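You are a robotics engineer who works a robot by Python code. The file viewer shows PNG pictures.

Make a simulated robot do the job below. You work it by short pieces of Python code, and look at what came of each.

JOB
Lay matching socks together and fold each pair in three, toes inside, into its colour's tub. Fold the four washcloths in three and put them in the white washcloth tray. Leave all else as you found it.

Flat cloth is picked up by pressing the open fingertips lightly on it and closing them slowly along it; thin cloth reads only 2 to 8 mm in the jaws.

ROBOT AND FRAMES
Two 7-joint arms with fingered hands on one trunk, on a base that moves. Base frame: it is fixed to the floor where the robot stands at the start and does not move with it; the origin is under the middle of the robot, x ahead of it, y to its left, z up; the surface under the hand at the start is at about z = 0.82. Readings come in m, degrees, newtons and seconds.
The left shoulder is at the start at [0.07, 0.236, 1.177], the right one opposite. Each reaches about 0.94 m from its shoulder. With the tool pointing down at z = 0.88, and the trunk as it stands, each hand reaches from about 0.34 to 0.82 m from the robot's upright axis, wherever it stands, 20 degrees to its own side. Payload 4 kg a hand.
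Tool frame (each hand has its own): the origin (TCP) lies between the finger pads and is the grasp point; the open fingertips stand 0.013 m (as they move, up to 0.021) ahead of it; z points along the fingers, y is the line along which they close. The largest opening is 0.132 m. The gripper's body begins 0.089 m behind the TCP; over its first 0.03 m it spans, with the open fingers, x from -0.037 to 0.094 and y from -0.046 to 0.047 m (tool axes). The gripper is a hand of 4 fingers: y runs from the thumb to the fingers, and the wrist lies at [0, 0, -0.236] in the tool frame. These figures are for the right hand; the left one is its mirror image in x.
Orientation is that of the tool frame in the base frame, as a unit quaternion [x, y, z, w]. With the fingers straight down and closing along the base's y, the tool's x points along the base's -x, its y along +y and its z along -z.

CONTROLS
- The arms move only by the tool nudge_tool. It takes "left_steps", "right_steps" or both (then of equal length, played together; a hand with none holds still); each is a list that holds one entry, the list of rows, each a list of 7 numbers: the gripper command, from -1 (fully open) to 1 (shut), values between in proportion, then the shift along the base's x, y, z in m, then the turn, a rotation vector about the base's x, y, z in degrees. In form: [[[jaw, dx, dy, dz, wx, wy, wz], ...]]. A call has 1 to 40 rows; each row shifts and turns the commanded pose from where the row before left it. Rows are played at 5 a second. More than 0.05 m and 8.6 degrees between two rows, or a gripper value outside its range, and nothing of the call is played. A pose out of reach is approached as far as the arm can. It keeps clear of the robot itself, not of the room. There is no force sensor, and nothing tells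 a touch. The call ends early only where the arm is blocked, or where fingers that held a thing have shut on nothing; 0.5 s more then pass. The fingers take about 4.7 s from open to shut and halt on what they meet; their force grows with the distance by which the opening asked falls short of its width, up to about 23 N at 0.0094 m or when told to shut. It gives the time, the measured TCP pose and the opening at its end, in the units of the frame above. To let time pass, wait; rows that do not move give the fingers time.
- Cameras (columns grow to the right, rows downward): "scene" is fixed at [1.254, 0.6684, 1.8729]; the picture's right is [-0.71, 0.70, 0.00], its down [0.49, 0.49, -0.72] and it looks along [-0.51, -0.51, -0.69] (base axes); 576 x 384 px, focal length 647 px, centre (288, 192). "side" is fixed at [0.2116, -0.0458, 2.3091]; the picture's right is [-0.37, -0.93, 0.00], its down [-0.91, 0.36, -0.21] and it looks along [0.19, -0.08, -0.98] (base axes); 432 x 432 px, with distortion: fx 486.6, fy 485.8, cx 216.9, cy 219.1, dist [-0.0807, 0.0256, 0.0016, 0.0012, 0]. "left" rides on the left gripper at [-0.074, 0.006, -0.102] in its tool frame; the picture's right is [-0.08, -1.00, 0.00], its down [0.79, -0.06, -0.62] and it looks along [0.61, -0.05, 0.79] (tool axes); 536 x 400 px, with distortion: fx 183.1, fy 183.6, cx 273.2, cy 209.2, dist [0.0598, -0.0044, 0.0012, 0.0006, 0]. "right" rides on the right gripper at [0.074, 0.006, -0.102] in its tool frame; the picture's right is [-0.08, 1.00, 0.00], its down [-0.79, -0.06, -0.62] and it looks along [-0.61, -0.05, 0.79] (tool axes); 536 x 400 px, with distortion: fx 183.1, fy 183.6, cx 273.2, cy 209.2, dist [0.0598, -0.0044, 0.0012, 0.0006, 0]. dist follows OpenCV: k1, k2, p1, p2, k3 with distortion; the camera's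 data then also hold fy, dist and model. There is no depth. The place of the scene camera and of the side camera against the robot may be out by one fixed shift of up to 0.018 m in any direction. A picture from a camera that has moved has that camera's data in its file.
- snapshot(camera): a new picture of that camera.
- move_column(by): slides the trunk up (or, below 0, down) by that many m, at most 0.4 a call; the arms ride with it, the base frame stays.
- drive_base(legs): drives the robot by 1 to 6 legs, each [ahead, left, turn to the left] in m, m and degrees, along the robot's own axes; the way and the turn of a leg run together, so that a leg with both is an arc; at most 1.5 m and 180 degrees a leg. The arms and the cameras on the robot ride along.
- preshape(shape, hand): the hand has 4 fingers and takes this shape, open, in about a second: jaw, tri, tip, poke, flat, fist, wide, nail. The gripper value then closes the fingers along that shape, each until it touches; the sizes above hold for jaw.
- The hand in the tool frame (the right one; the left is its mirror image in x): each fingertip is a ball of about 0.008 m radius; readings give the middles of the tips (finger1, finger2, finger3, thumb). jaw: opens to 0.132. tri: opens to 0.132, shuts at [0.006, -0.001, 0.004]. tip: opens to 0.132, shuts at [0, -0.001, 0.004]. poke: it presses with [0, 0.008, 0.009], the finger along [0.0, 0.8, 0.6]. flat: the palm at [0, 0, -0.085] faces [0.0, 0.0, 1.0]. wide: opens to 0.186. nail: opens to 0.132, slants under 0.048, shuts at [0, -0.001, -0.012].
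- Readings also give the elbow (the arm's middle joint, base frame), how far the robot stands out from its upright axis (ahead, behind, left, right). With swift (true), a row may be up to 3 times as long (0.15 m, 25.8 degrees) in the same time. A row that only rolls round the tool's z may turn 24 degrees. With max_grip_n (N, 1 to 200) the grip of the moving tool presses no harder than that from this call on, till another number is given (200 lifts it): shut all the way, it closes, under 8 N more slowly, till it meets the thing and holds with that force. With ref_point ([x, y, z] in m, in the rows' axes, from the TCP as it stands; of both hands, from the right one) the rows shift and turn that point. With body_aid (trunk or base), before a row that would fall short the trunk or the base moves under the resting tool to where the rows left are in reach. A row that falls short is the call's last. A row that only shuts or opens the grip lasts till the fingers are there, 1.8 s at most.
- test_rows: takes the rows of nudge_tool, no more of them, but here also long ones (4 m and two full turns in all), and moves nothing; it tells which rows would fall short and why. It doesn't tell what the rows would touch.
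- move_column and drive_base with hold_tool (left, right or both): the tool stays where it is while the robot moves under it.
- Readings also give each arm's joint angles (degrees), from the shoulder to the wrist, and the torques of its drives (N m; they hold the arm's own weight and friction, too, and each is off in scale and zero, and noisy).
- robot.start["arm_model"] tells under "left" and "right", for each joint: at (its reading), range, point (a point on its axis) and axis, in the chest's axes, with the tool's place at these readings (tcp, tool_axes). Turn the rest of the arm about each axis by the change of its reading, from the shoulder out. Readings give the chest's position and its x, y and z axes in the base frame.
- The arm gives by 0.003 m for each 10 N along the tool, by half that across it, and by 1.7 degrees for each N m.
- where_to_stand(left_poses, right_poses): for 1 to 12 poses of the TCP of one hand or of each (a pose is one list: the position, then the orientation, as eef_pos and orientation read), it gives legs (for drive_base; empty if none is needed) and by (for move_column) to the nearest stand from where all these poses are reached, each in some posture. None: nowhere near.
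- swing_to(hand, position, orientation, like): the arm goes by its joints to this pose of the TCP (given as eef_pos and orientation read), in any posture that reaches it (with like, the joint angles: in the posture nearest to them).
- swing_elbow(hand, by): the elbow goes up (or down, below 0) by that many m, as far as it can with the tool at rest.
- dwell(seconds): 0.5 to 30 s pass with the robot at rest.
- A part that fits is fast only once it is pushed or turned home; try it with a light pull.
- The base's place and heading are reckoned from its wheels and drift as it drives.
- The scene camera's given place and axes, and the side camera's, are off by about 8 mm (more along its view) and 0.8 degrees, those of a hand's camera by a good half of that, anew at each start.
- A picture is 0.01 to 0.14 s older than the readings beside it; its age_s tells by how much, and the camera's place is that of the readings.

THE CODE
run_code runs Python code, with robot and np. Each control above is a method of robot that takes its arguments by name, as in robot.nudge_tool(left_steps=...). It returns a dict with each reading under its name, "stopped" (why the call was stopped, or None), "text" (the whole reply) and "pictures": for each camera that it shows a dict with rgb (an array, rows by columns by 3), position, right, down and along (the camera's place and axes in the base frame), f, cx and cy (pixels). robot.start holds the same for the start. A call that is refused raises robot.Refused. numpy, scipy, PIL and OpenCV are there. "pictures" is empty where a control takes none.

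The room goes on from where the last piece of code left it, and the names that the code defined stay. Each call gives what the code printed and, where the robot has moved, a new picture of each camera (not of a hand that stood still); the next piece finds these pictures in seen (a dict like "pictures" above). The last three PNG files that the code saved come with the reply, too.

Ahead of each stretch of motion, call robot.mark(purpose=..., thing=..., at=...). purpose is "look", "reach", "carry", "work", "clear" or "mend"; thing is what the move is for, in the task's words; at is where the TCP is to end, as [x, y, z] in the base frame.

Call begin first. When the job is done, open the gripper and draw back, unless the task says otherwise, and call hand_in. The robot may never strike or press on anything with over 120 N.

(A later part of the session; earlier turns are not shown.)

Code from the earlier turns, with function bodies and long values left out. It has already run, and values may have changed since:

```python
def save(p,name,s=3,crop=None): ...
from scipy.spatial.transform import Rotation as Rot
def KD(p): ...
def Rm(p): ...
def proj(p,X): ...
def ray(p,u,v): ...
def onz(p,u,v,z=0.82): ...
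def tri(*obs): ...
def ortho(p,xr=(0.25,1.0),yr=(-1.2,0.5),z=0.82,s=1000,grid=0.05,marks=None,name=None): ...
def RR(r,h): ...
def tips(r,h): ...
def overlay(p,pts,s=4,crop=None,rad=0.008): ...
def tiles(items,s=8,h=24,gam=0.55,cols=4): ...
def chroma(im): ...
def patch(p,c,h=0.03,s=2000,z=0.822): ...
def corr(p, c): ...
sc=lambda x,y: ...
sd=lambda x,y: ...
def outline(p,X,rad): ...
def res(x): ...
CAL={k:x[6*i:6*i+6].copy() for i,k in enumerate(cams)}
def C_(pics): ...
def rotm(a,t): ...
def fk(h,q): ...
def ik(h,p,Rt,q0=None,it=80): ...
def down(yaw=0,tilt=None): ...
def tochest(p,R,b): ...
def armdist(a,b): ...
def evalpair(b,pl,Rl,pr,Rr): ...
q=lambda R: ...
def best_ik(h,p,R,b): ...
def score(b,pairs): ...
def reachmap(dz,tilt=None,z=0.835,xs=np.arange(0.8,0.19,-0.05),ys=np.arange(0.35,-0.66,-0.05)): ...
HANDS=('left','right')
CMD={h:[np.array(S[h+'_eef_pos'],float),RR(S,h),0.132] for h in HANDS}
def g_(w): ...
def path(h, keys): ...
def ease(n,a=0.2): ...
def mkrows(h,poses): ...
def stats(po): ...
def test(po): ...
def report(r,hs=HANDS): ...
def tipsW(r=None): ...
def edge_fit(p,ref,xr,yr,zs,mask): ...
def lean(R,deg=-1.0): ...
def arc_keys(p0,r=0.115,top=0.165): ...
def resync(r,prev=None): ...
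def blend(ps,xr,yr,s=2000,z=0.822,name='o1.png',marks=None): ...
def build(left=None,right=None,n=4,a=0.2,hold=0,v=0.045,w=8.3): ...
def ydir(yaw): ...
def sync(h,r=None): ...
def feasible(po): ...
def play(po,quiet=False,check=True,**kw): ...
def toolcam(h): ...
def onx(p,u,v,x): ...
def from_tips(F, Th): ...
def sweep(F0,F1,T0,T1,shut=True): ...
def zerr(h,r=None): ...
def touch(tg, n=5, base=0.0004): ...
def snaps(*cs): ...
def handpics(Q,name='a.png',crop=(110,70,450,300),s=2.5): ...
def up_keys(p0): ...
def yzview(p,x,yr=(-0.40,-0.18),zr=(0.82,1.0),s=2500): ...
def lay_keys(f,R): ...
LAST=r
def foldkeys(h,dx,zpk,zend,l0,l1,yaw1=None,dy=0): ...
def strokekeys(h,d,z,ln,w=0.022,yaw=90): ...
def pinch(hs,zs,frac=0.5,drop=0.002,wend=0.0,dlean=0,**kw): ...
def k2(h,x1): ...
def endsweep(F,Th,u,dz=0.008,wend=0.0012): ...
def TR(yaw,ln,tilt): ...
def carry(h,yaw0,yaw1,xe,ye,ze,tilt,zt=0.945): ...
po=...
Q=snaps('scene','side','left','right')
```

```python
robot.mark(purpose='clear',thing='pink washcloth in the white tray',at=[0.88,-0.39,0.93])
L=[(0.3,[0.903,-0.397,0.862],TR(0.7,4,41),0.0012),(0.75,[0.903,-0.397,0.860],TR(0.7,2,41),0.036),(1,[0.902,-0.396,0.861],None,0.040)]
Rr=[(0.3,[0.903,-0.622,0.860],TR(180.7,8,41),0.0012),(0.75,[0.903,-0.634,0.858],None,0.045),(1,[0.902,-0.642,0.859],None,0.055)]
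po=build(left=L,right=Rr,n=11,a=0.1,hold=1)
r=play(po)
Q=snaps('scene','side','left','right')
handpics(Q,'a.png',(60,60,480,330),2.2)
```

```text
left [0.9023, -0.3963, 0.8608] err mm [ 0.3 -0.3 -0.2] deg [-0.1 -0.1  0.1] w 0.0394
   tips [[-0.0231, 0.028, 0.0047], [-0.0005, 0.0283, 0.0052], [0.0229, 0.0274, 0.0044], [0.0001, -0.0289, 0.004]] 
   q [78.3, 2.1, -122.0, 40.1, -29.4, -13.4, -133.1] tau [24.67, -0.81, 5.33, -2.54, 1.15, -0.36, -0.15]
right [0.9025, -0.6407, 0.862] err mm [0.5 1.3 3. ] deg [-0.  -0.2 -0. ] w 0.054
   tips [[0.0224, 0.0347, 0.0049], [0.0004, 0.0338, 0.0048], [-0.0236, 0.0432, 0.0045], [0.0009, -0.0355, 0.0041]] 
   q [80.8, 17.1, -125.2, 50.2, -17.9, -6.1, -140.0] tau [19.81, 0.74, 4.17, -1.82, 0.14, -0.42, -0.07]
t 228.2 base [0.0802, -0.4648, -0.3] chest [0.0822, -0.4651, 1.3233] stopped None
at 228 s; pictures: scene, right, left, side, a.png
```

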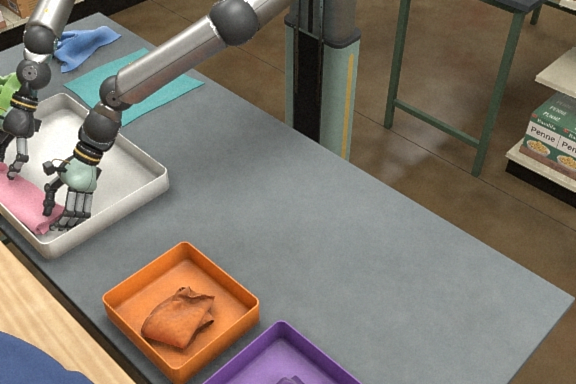

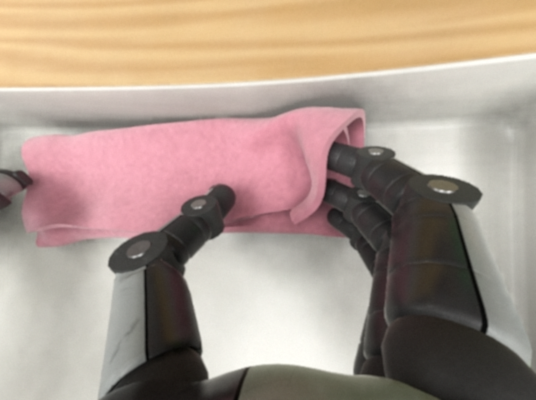

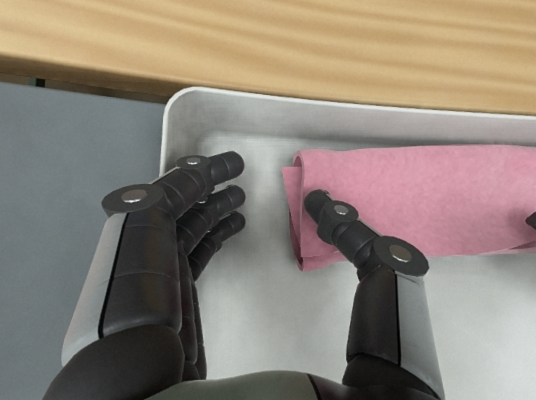

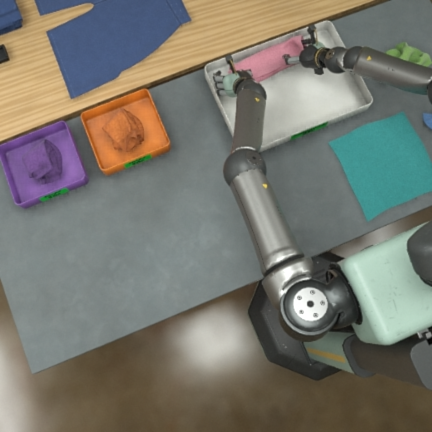

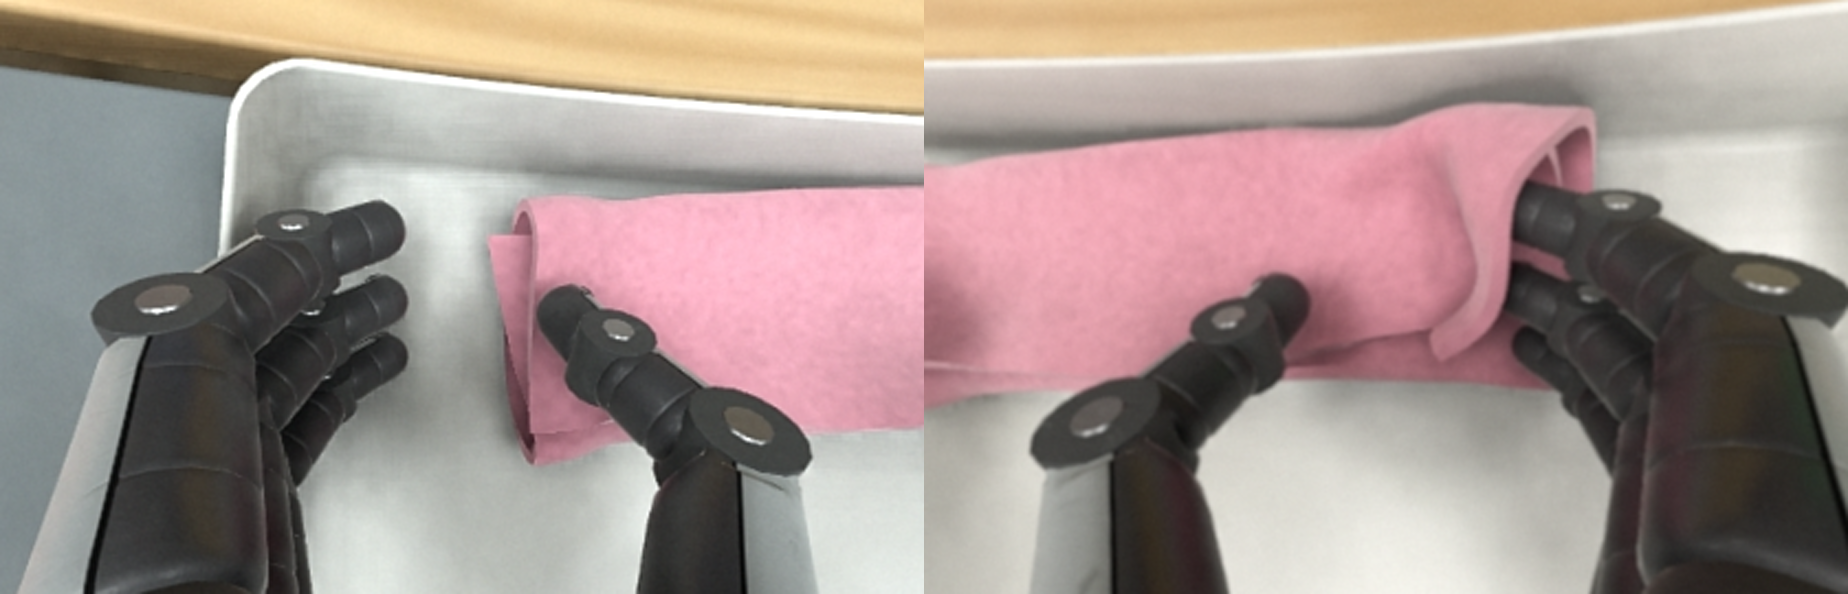

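```python
blend([Q['left'],Q['right']],(0.78,1.02),(-0.82,-0.30),1800,0.830,'o1.png',tipsW())
print(tipsW())
ortho(Q['side'],(0.6,1.02),(-0.85,-0.28),0.83,2000,name='b.png');
```

```text
[[ 0.92311675 -0.36813273  0.87142864]
 [ 0.90641949 -0.36819425  0.85618732]
 [ 0.88825112 -0.36942173  0.84144237]
 [ 0.9045225  -0.4253201   0.85877167]
 [ 0.92601328 -0.67411816  0.86975966]
 [ 0.90931604 -0.67350058  0.85541948]
 [ 0.89201697 -0.68313411  0.83891532]
 [ 0.90229039 -0.60496632  0.86296429]]
at 228 s; pictures: o1.png, b.png
```

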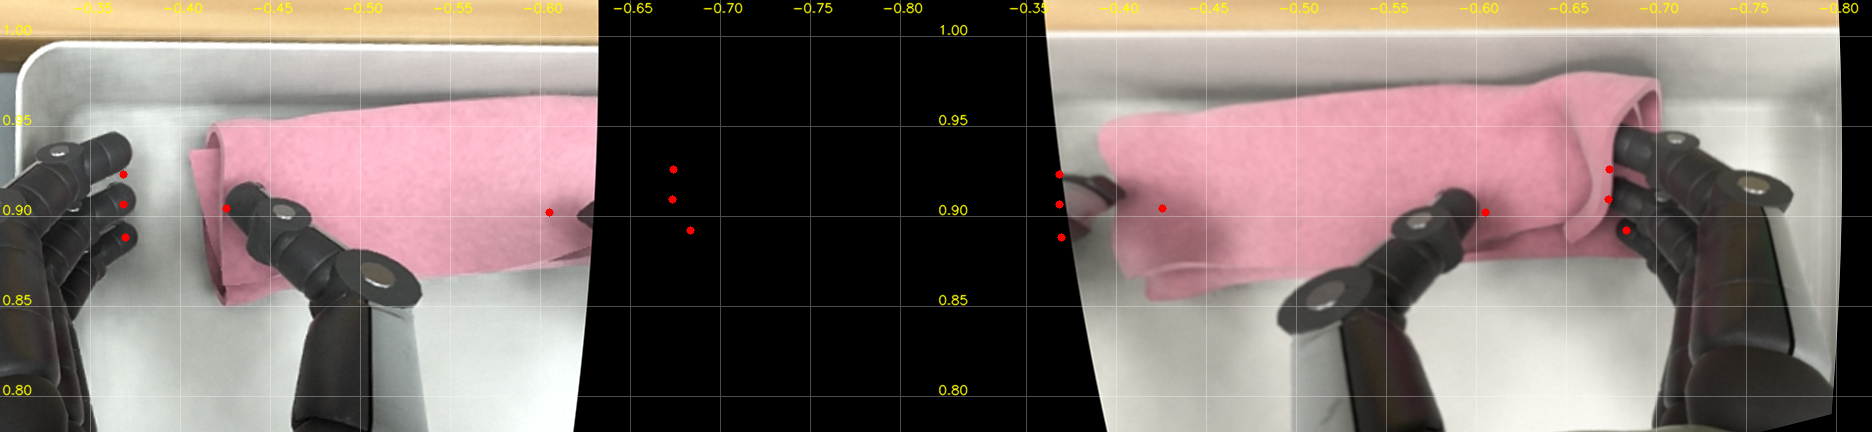

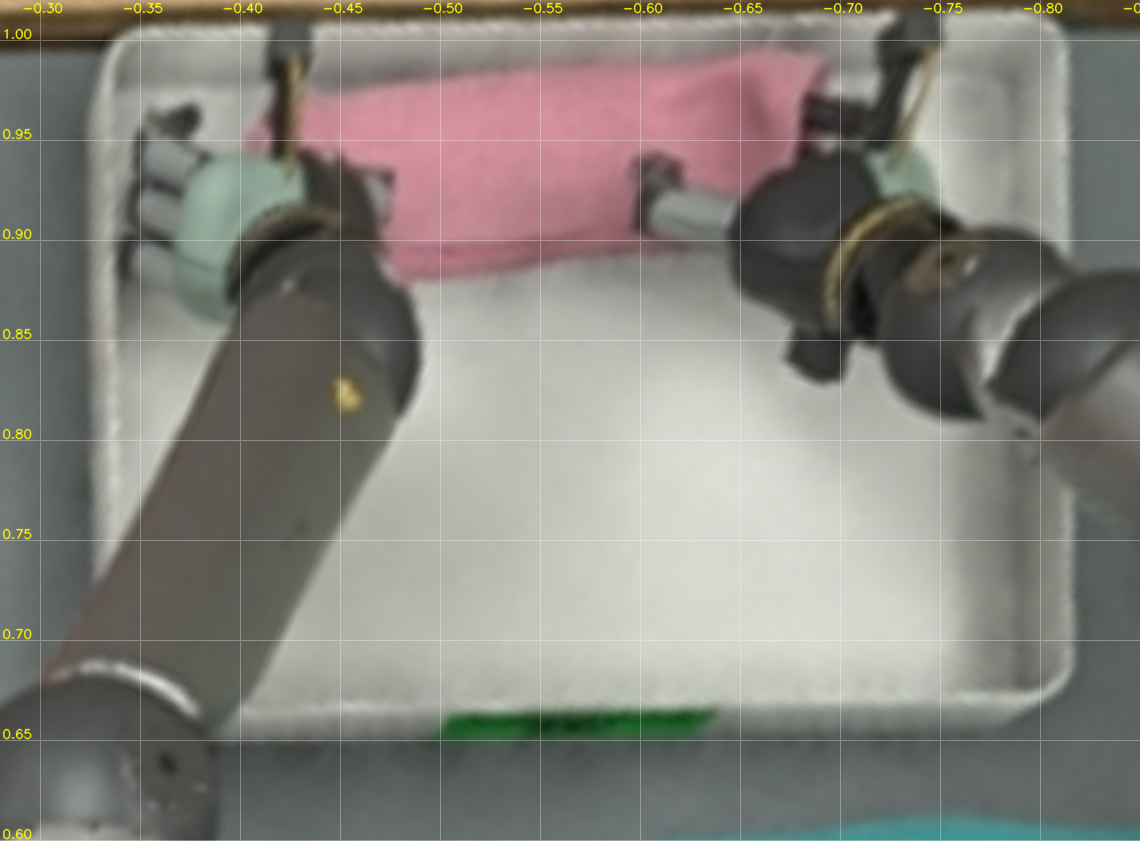

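```python
L=[(0.3,[0.895,-0.40,0.878],None,0.040),(1,[0.83,-0.40,0.95],TR(15,2,30),0.036)]
Rr=[(0.25,[0.902,-0.660,0.862],None,0.056),(0.5,[0.901,-0.682,0.868],TR(180.7,4,41),0.056),(0.7,[0.89,-0.682,0.895],TR(180.7,2,40),0.05),(1,[0.84,-0.672,0.95],TR(170,2,32),0.04)]
po=build(left=L,right=Rr,n=10,a=0.15)
r=play(po)
Q=snaps('scene','side','left','right')
blend([Q['left'],Q['right']],(0.72,1.02),(-0.82,-0.30),1800,0.832,'o1.png')
```

```text
left [0.83, -0.4002, 0.9503] err mm [-0.  -0.2  0.3] deg [-0.4  0.  -0.1] w 0.0365
   tips [[-0.0228, 0.0264, 0.0044], [0.0004, 0.0258, 0.0052], [0.0227, 0.0272, 0.005], [-0.0001, -0.0285, 0.0045]] 
   q [89.4, 13.4, -109.3, 66.3, -51.8, -16.4, -112.6] tau [25.07, 1.0, 8.24, -0.81, 0.77, -0.48, -0.05]
right [0.8393, -0.672, 0.9506] err mm [-0.7  0.   0.6] deg [ 0.1 -0.   0.1] w 0.0413
   tips [[0.0229, 0.0283, 0.0048], [-0.0002, 0.0279, 0.0045], [-0.0229, 0.0276, 0.0042], [0.0006, -0.0294, 0.0029]] 
   q [94.8, 27.7, -120.3, 74.0, -40.3, -11.2, -123.4] tau [21.14, -1.46, 8.0, -1.54, 1.01, -0.46, -0.23]
t 231.5 base [0.0802, -0.4648, -0.3] chest [0.0828, -0.4655, 1.3263] stopped None
at 232 s; pictures: scene, right, left, side, o1.png
```

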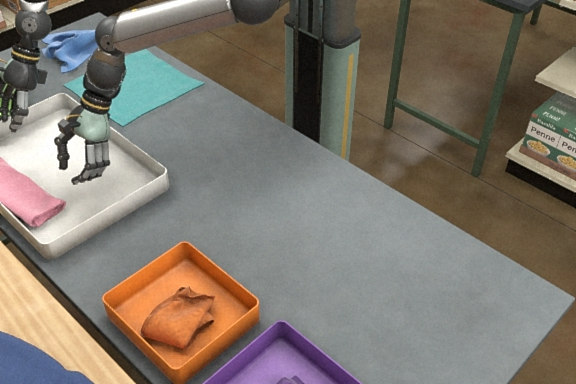

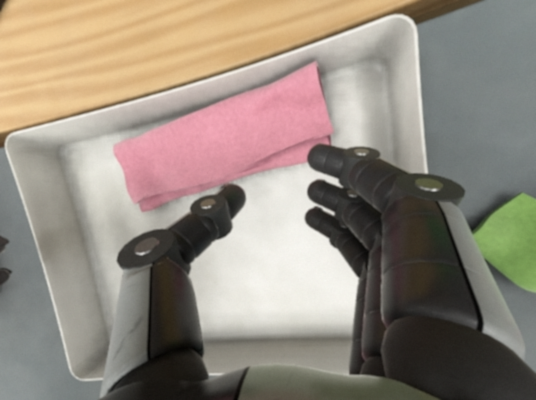

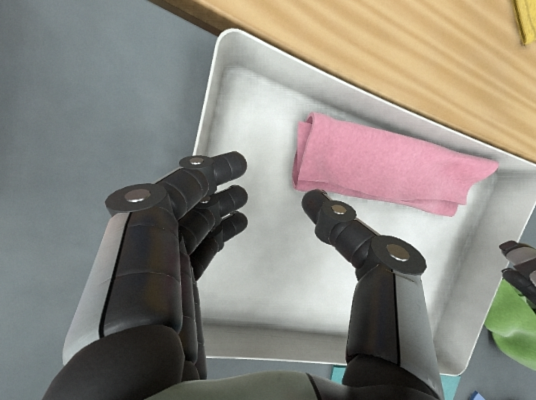

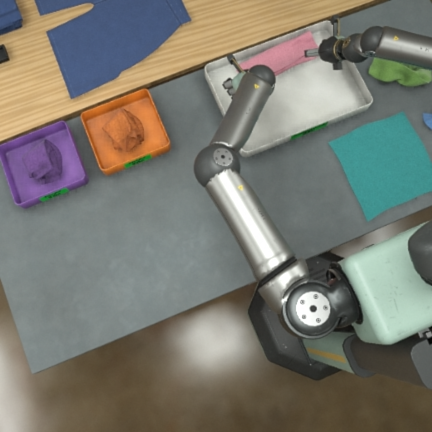

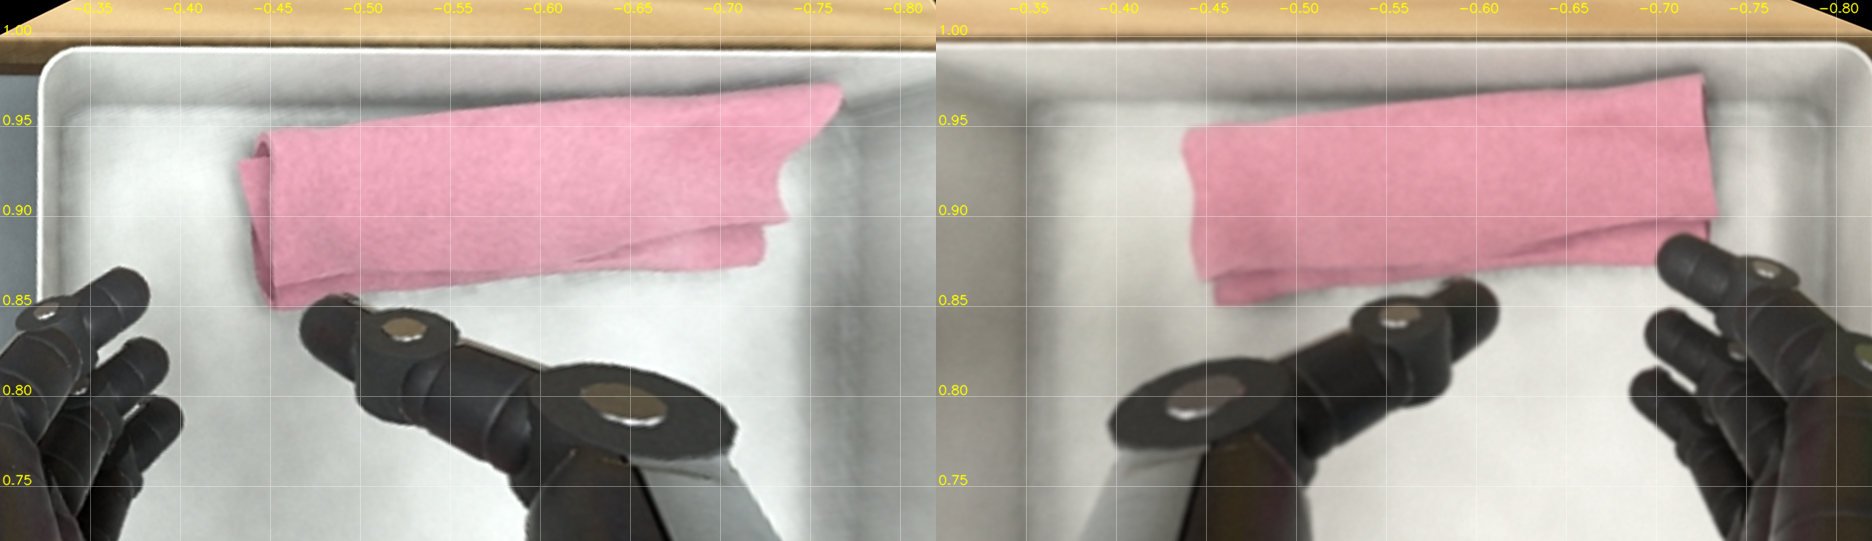

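```python
blend([Q['side'],Q['scene']],(0.25,0.95),(-1.22,-0.55),1300,0.822,'o1.png')
print(CAL if not isinstance(CAL,dict) else {k:v for k,v in CAL.items()})
```

```text
{'scene': array([ 0.00168686, -0.00193355,  0.00387833,  0.00399746,  0.00120444,
       -0.00232992]), 'side': array([ 0.00016659,  0.01444426,  0.00423389,  0.00602134,  0.01168001,
       -0.00019994]), 'left': array([-0.00158606,  0.00025896,  0.00265141,  0.0062961 ,  0.00776656,
        0.00787865]), 'right': array([-0.00192305,  0.00398857,  0.00665268,  0.00370379,  0.00190518,
       -0.0069072 ])}
at 232 s; pictures: o1.png
```

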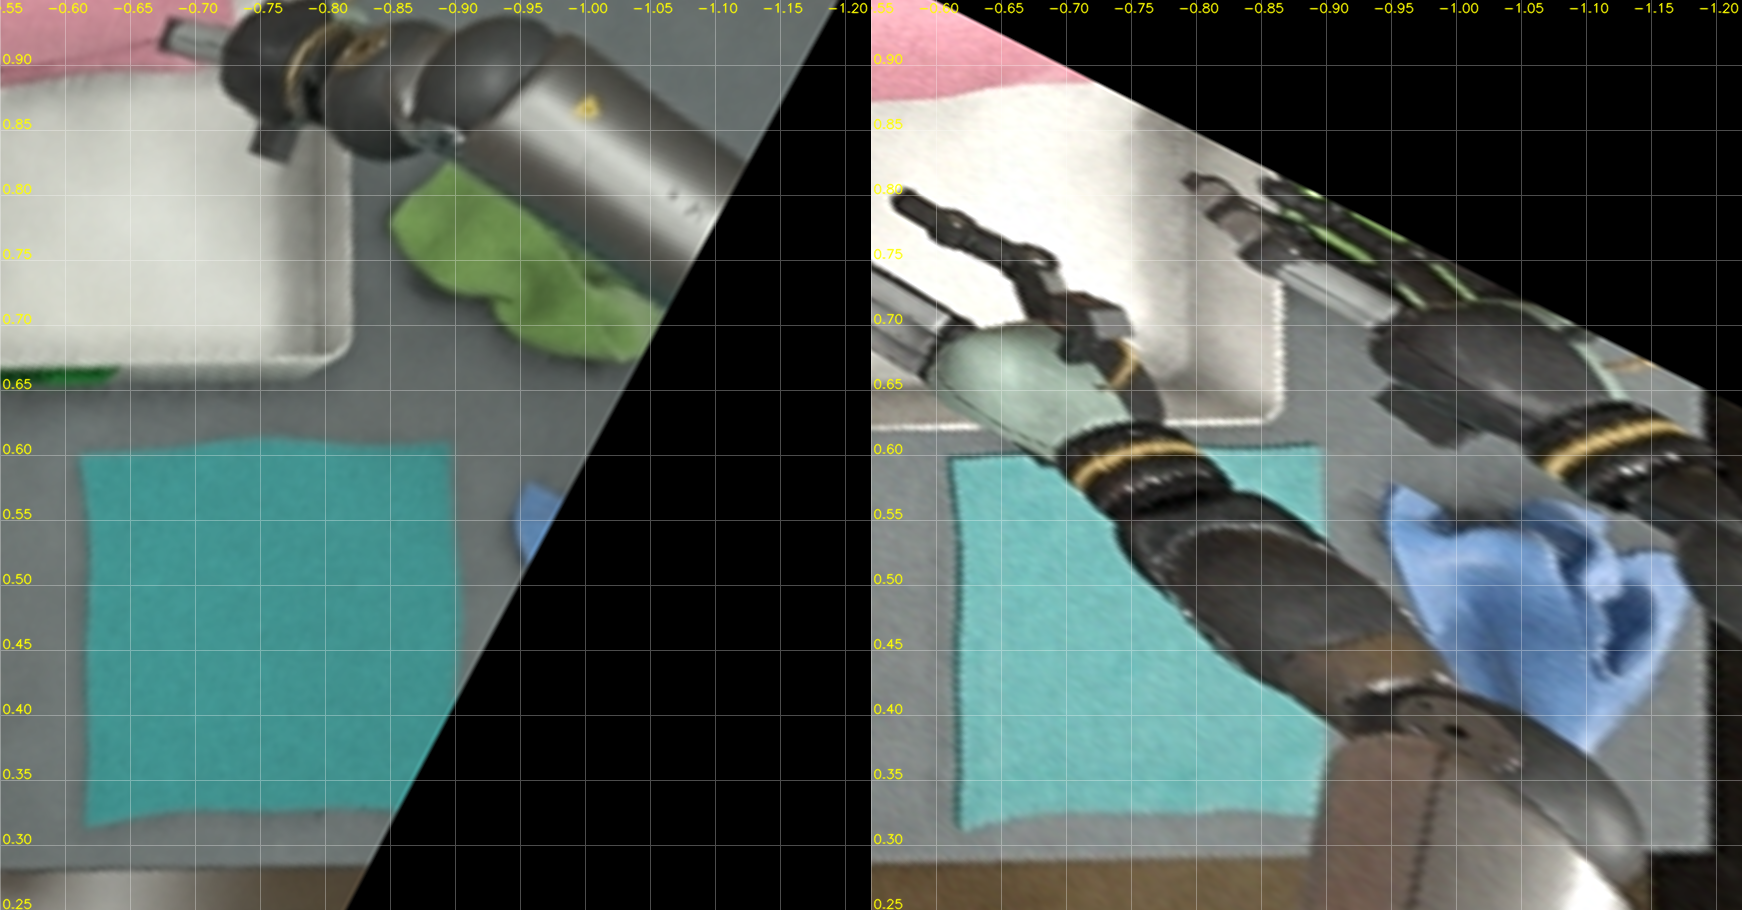

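```python
def chk(h,p,R,b,q0=None):
    pc,Rc=tochest(p,R,b)
    best=None
    for q in ([np.radians(LAST[h+'_joint angles']),None] if q0 is None else [q0]):
        qq,e,m,P=ik(h,pc,Rc,q)
        if best is None or (e<1e-3 and (best[1]>1e-3 or m>best[2])) : best=(qq,e,m,P)
    return best
for b in [(0.07,-0.74,0,0.15),(0.07,-0.72,0,0.15),(0.07,-0.70,0,0.15)]:
    print(b)
    for h,p,R in [('left',(0.33,-0.651,0.83),lean(down(90),2)),('right',(0.33,-0.858,0.83),lean(down(90),2)),('left',(0.45,-0.651,0.846),lean(down(90),-15)),('right',(0.45,-0.858,0.846),lean(down(90),-15)),
                  ('left',(0.58,-0.651,0.83),down(90)),('right',(0.58,-0.858,0.83),down(90)),('left',(0.46,-0.64,0.835),TR(0,17,0)),('right',(0.46,-0.87,0.835),TR(180,17,0)),
                  ('left',(0.80,-0.48,0.85),TR(0,8,25)),('right',(0.80,-0.71,0.85),TR(180,8,25)),('left',(0.70,-0.48,0.85),TR(0,8,3)),('right',(0.70,-0.71,0.85),TR(180,8,3))]:
        q,e,m,P=chk(h,p,R,b); print('  ',h,p,round(e,4),round(m,1),np.round(np.degrees(q)))
```

```text
(0.07, -0.74, 0, 0.15)
   left (0.33, -0.651, 0.83) 0.0 14.5 [  81.   15. -125.  129.  -65.  -31.   21.]
   right (0.33, -0.858, 0.83) 0.0 12.3 [  80.   22. -125.  132.  -65.  -34.   16.]
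   left (0.45, -0.651, 0.846) 0.0 21.3 [  87.   20. -120.  102.  -63.    6.   -9.]
   right (0.45, -0.858, 0.846) 0.0 20.8 [  87.   24. -120.  104.  -63.    5.  -12.]
   left (0.58, -0.651, 0.83) 0.0 21.0 [  84.   18. -115.   87.  -63.   -4.  -21.]
   right (0.58, -0.858, 0.83) 0.0 21.2 [  84.   22. -115.   89.  -63.   -5.  -24.]
   left (0.46, -0.64, 0.835) 0.0 28.9 [  70.   43. -103.  115.  -55.  -17. -117.]
   right (0.46, -0.87, 0.835) 0.0 28.1 [  69.   48. -101.  116.  -55.  -16. -121.]
   left (0.8, -0.48, 0.85) 0.0 24.0 [  81.   34. -113.   64.  -36.   -2. -148.]
   right (0.8, -0.71, 0.85) 0.0 20.5 [  76.   -2. -107.   42.  -46.  -10. -136.]
   left (0.7, -0.48, 0.85) 0.0 29.3 [  85.   33. -116.   66.  -55.   12. -142.]
   right (0.7, -0.71, 0.85) 0.0 19.3 [  82.   -4. -114.   47.  -59.   12. -124.]
(0.07, -0.72, 0, 0.15)
   left (0.33, -0.651, 0.83) 0.0 16.4 [  82.   11. -125.  128.  -65.  -30.   23.]
   right (0.33, -0.858, 0.83) 0.0 11.0 [  79.   27. -125.  133.  -66.  -35.   12.]
   left (0.45, -0.651, 0.846) 0.0 21.6 [  87.   17. -120.  101.  -62.    7.   -7.]
   right (0.45, -0.858, 0.846) 0.0 20.4 [  87.   27. -120.  105.  -64.    5.  -14.]
   left (0.58, -0.651, 0.83) 0.0 20.9 [  84.   15. -115.   85.  -63.   -4.  -20.]
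   right (0.58, -0.858, 0.83) 0.0 21.1 [  83.   25. -114.   90.  -63.   -6.  -26.]
   left (0.46, -0.64, 0.835) 0.0 29.1 [  70.   40. -103.  114.  -55.  -18. -114.]
   right (0.46, -0.87, 0.835) 0.0 27.8 [  68.   52. -101.  116.  -55.  -15. -124.]
   left (0.8, -0.48, 0.85) 0.0 25.3 [  81.   32. -112.   64.  -37.   -3. -147.]
   right (0.8, -0.71, 0.85) 0.0 24.1 [  77.    1. -107.   46.  -46.  -11. -136.]
   left (0.7, -0.48, 0.85) 0.0 29.0 [  85.   31. -116.   67.  -55.   11. -140.]
   right (0.7, -0.71, 0.85) 0.0 22.9 [  82.   -0. -114.   51.  -58.   11. -125.]
(0.07, -0.7, 0, 0.15)
   left (0.33, -0.651, 0.83) 0.0 18.4 [  82.    7. -124.  126.  -65.  -28.   25.]
   right (0.33, -0.858, 0.83) 0.0 9.9 [  78.   33. -124.  134.  -66.  -37.    7.]
   left (0.45, -0.651, 0.846) 0.0 21.7 [  87.   14. -119.   99.  -62.    8.   -6.]
   right (0.45, -0.858, 0.846) 0.0 19.9 [  88.   30. -120.  106.  -64.    4.  -16.]
   left (0.58, -0.651, 0.83) 0.0 20.7 [  83.   12. -115.   83.  -63.   -3.  -18.]
   right (0.58, -0.858, 0.83) 0.0 21.1 [  83.   28. -114.   91.  -63.   -6.  -28.]
   left (0.46, -0.64, 0.835) 0.0 29.1 [  71.   37. -104.  113.  -55.  -18. -112.]
   right (0.46, -0.87, 0.835) 0.0 27.7 [  68.   55. -100.  116.  -55.  -14. -126.]
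   left (0.8, -0.48, 0.85) 0.0 26.6 [  80.   30. -112.   64.  -38.   -5. -145.]
   right (0.8, -0.71, 0.85) 0.0 27.4 [  77.    4. -107.   50.  -45.  -11. -136.]
   left (0.7, -0.48, 0.85) 0.0 28.8 [  85.   29. -115.   67.  -55.   11. -139.]
   right (0.7, -0.71, 0.85) 0.0 25.9 [  83.    3. -113.   54.  -58.   10. -125.]
at 232 s; pictures: none, as the robot has not moved
```

```python
robot.mark(purpose='reach',thing='teal washcloth, near edge',at=[0.33,-0.651,0.835])
L=[(0.5,[0.58,-0.39,0.94],TR(55,2,10),0.031),(1,[0.345,-0.381,0.872],TR(90,2,0),0.031)]
Rr=[(0.5,[0.58,-0.63,0.94],TR(128,2,10),0.031),(1,[0.345,-0.588,0.872],TR(90,2,0),0.031)]
po=build(left=L,right=Rr,n=12,a=0.2)
r=play(po,quiet=True)
r=robot.drive_base(legs=[[-0.008,-0.27,0.3]]); LAST=r; resync(r); report(r)
Q=snaps('scene','side','left','right')
blend([Q['left'],Q['right']],(0.24,0.66),(-0.98,-0.54),2000,0.823,'o1.png',tipsW())
```

```text
left [0.3356, -0.6505, 0.8723] err mm [0. 0. 0.] deg [0. 0. 0.] w 0.032
   tips [[-0.0229, 0.0236, 0.0048], [-0.0005, 0.0239, 0.0041], [0.0226, 0.0237, 0.0045], [0.0004, -0.0259, 0.004]] 
   q [86.3, 14.9, -120.9, 134.5, -69.7, -26.5, 26.9] tau [14.59, 0.19, 6.22, 3.21, 0.05, 0.07, -0.11]
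right [0.3352, -0.8575, 0.872] err mm [0. 0. 0.] deg [0. 0. 0.] w 0.0333
   tips [[0.0232, 0.0234, 0.0051], [0.0004, 0.0235, 0.0042], [-0.023, 0.0224, 0.005], [0.0003, -0.0258, 0.0035]] 
   q [85.1, 23.2, -121.3, 137.4, -70.4, -29.4, 20.5] tau [12.75, -0.22, 5.69, 3.53, 0.19, -0.24, -0.21]
t 238.0 base [0.068, -0.7347, -0.2] chest [0.0714, -0.7349, 1.3251] stopped None
at 238 s; pictures: scene, right, left, side, o1.png
```

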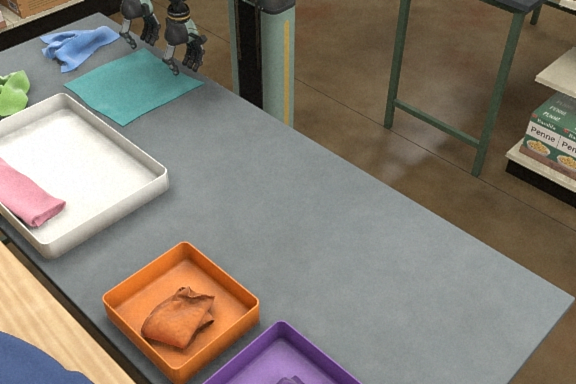

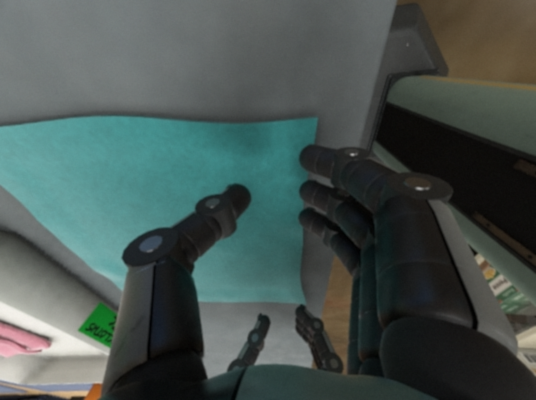

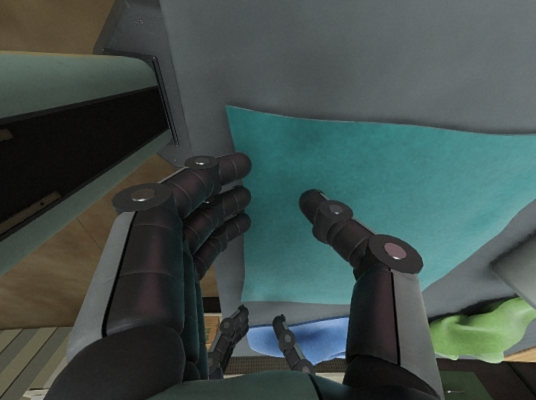

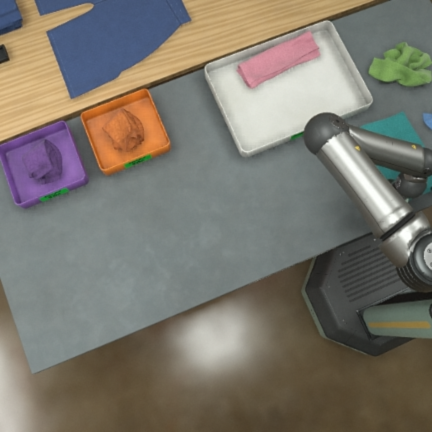

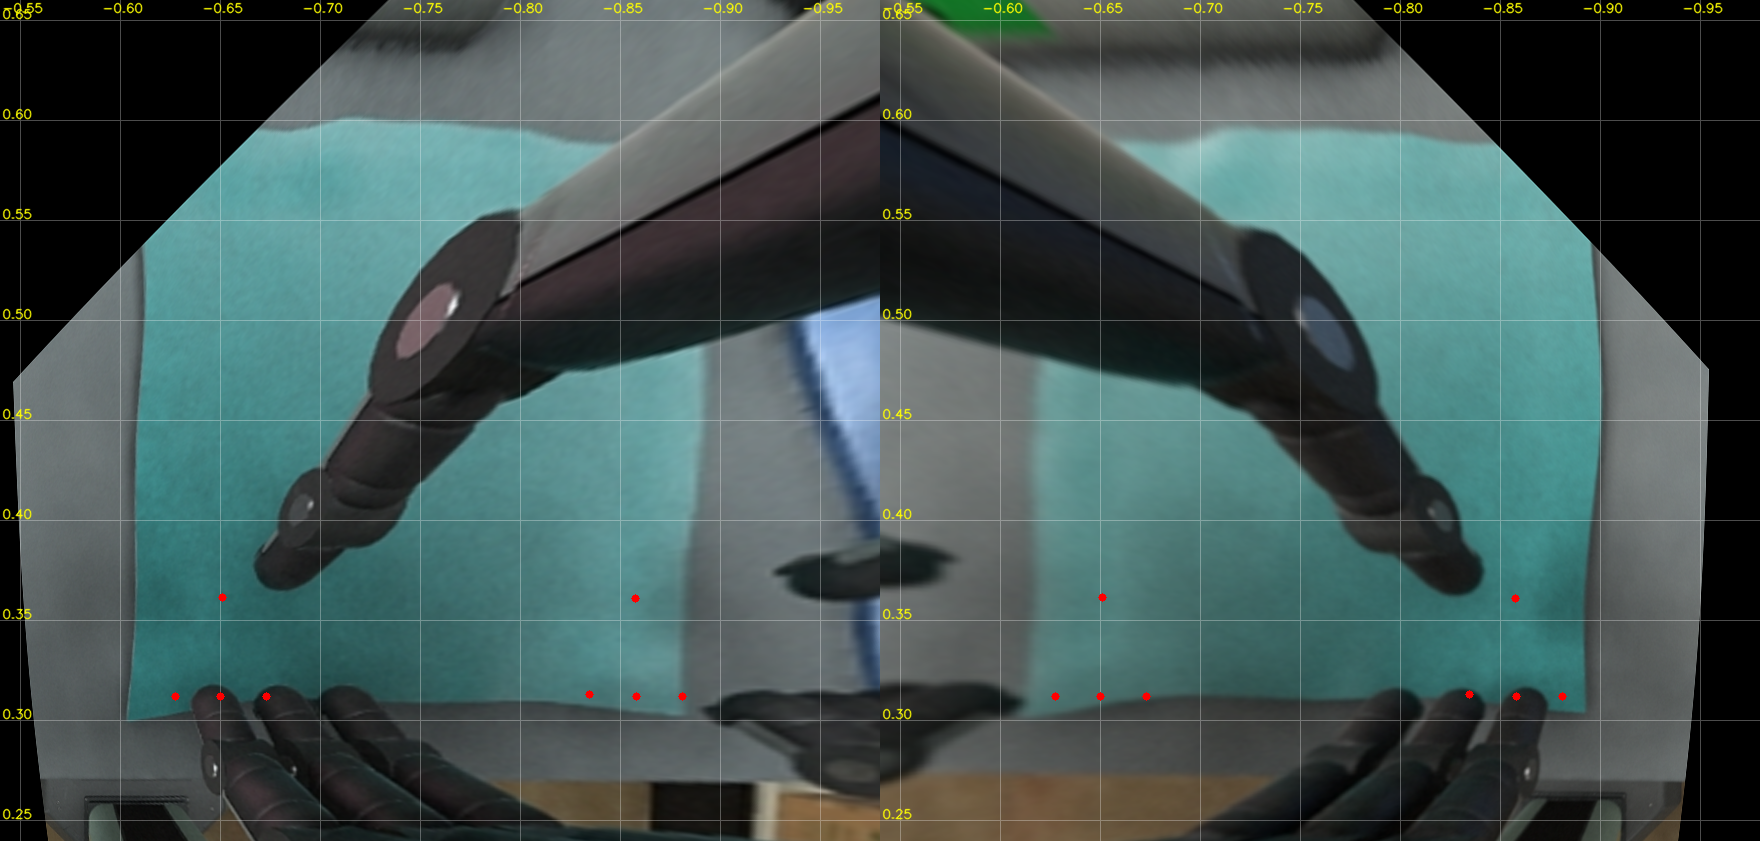

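```python
robot.mark(purpose='reach',thing='teal washcloth, near edge',at=[0.32,-0.646,0.832])
zs=touch({'left':((0.319,-0.646),0.8315,TR(90,2,0),0.031),'right':((0.320,-0.855),0.8325,TR(90,2,0),0.031)},n=4)
print(zs)
robot.mark(purpose='work',thing='teal washcloth, pinch near edge',at=[0.335,-0.646,0.83])
r=pinch(HANDS,zs,frac=0.5,drop=0.0015,wend=0.0012)
Q=snaps('left','right','scene')
handpics(Q,'a.png')
blend([Q['left'],Q['right']],(0.24,0.66),(-0.98,-0.54),2000,0.823,'o1.png',tipsW())
```

```text
touch {'left': (np.float64(0.8315), np.float64(2.2), 12.42), 'right': (np.float64(0.8325), np.float64(1.5), 11.89)}
{'left': 0.8317, 'right': 0.832}
left [0.3329, -0.6457, 0.833] err mm [-1.6  0.3  2.8] deg [-0.   0.1  0. ] w 0.007
   tips [[-0.0233, 0.0075, 0.0029], [0.0005, 0.0126, 0.0061], [0.0235, 0.0088, 0.0039], [0.0002, -0.0068, 0.0017]] 
   q [81.1, 16.0, -124.2, 129.3, -66.2, -31.2, 20.2] tau [14.58, 1.57, 4.57, 1.36, -0.42, -0.46, -0.12]
right [0.3341, -0.8536, 0.8327] err mm [-1.4  1.4  2.2] deg [ 0.1 -0.   0.2] w 0.0096
   tips [[0.0227, 0.0043, 0.0022], [0.0002, 0.0131, 0.0041], [-0.023, 0.0067, 0.0024], [0.0002, -0.0056, -0.001]] 
   q [79.6, 23.3, -123.4, 131.3, -66.9, -33.5, 13.9] tau [12.74, -0.4, 5.05, 2.12, -0.22, -0.7, -0.21]
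t 242.0 base [0.0679, -0.7347, -0.2] chest [0.0697, -0.7336, 1.325] stopped None
at 242 s; pictures: scene, right, left, side, a.png, o1.png
```

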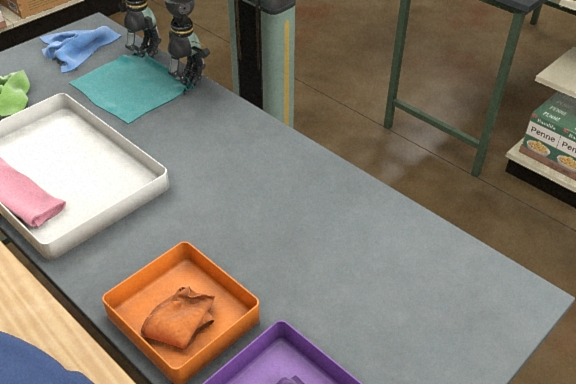

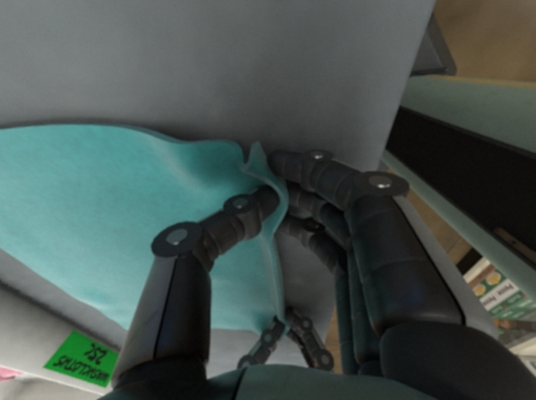

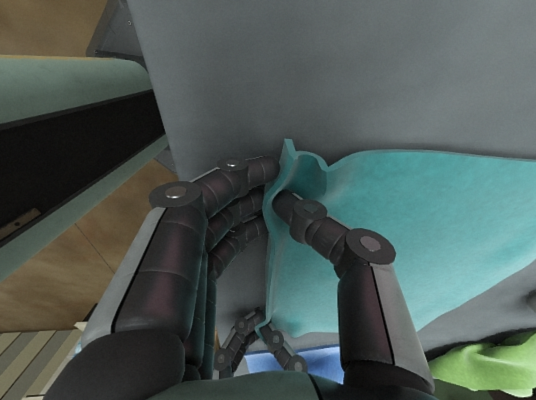

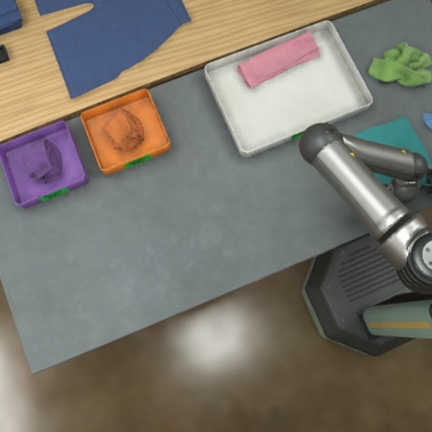

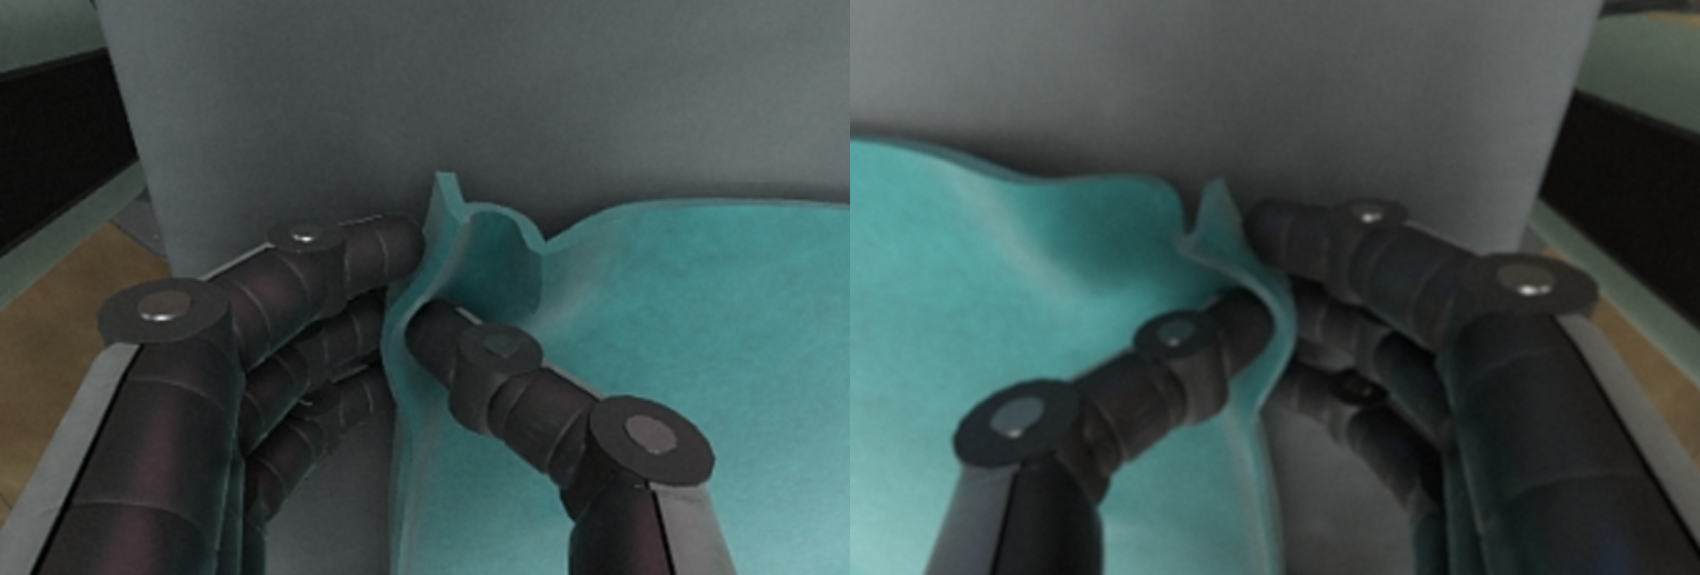

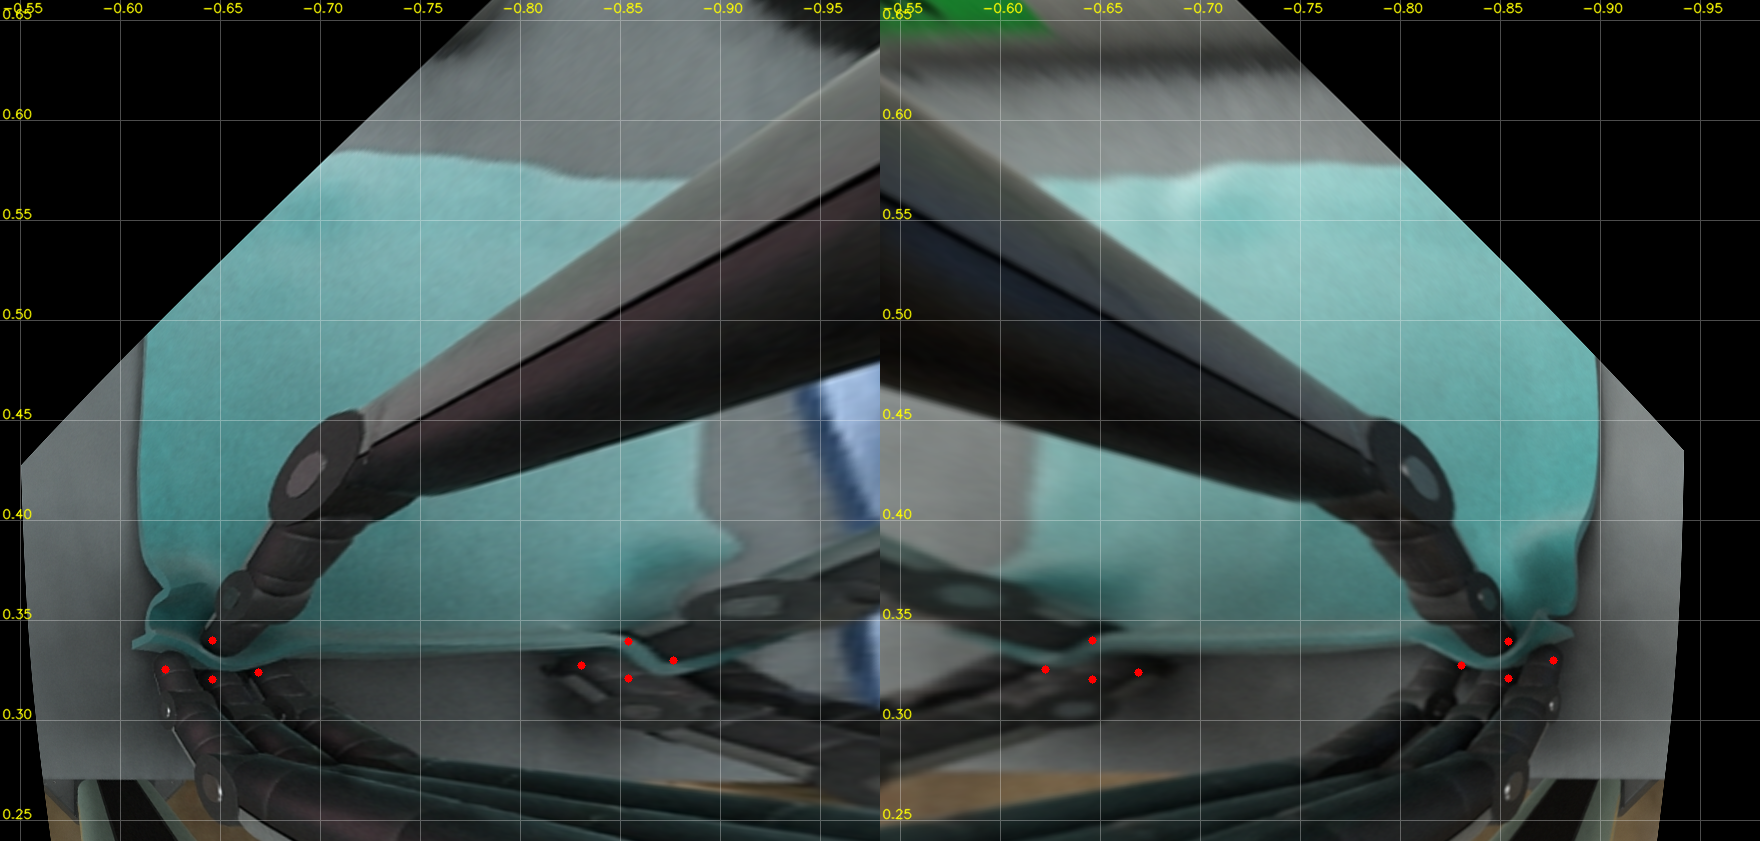

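```python
robot.mark(purpose='work',thing='teal washcloth, first fold',at=[0.435,-0.646,0.846])
po=build(n=9,a=0.2,**{h:foldkeys(h,0.435-CMD[h][0][0],0.877,0.846,2,-16) for h in HANDS})
r=play(po)
Q=snaps('left','right','scene')
handpics(Q,'a.png')
blend([Q['left'],Q['right']],(0.28,0.66),(-0.98,-0.54),2000,0.825,'o1.png',tipsW())
```

```text
left [0.4346, -0.6455, 0.8456] err mm [-0.4  0.5 -0.4] deg [-0.2 -0.1 -0.1] w 0.0031
   tips [[-0.0229, 0.0048, 0.0027], [0.0003, 0.0131, 0.005], [0.0234, 0.0077, 0.0049], [0.0002, -0.0068, 0.0017]] 
   q [86.0, 21.1, -118.4, 104.7, -63.8, 4.7, -7.8] tau [18.78, 1.37, 6.94, 1.77, -0.35, 0.21, -0.03]
right [0.4348, -0.8534, 0.8466] err mm [-0.2  1.6  0.6] deg [0.  0.1 0.2] w 0.0066
   tips [[0.0224, 0.0029, 0.0014], [0.0002, 0.0129, 0.0059], [-0.0227, 0.0052, 0.0031], [0.0003, -0.0062, -0.0002]] 
   q [85.1, 25.4, -117.1, 105.9, -65.9, 3.6, -11.8] tau [16.22, -0.13, 7.13, 2.18, -0.46, -0.1, -0.12]
t 244.3 base [0.068, -0.7347, -0.2] chest [0.0719, -0.7335, 1.3254] stopped None
at 244 s; pictures: scene, right, left, side, a.png, o1.png
```

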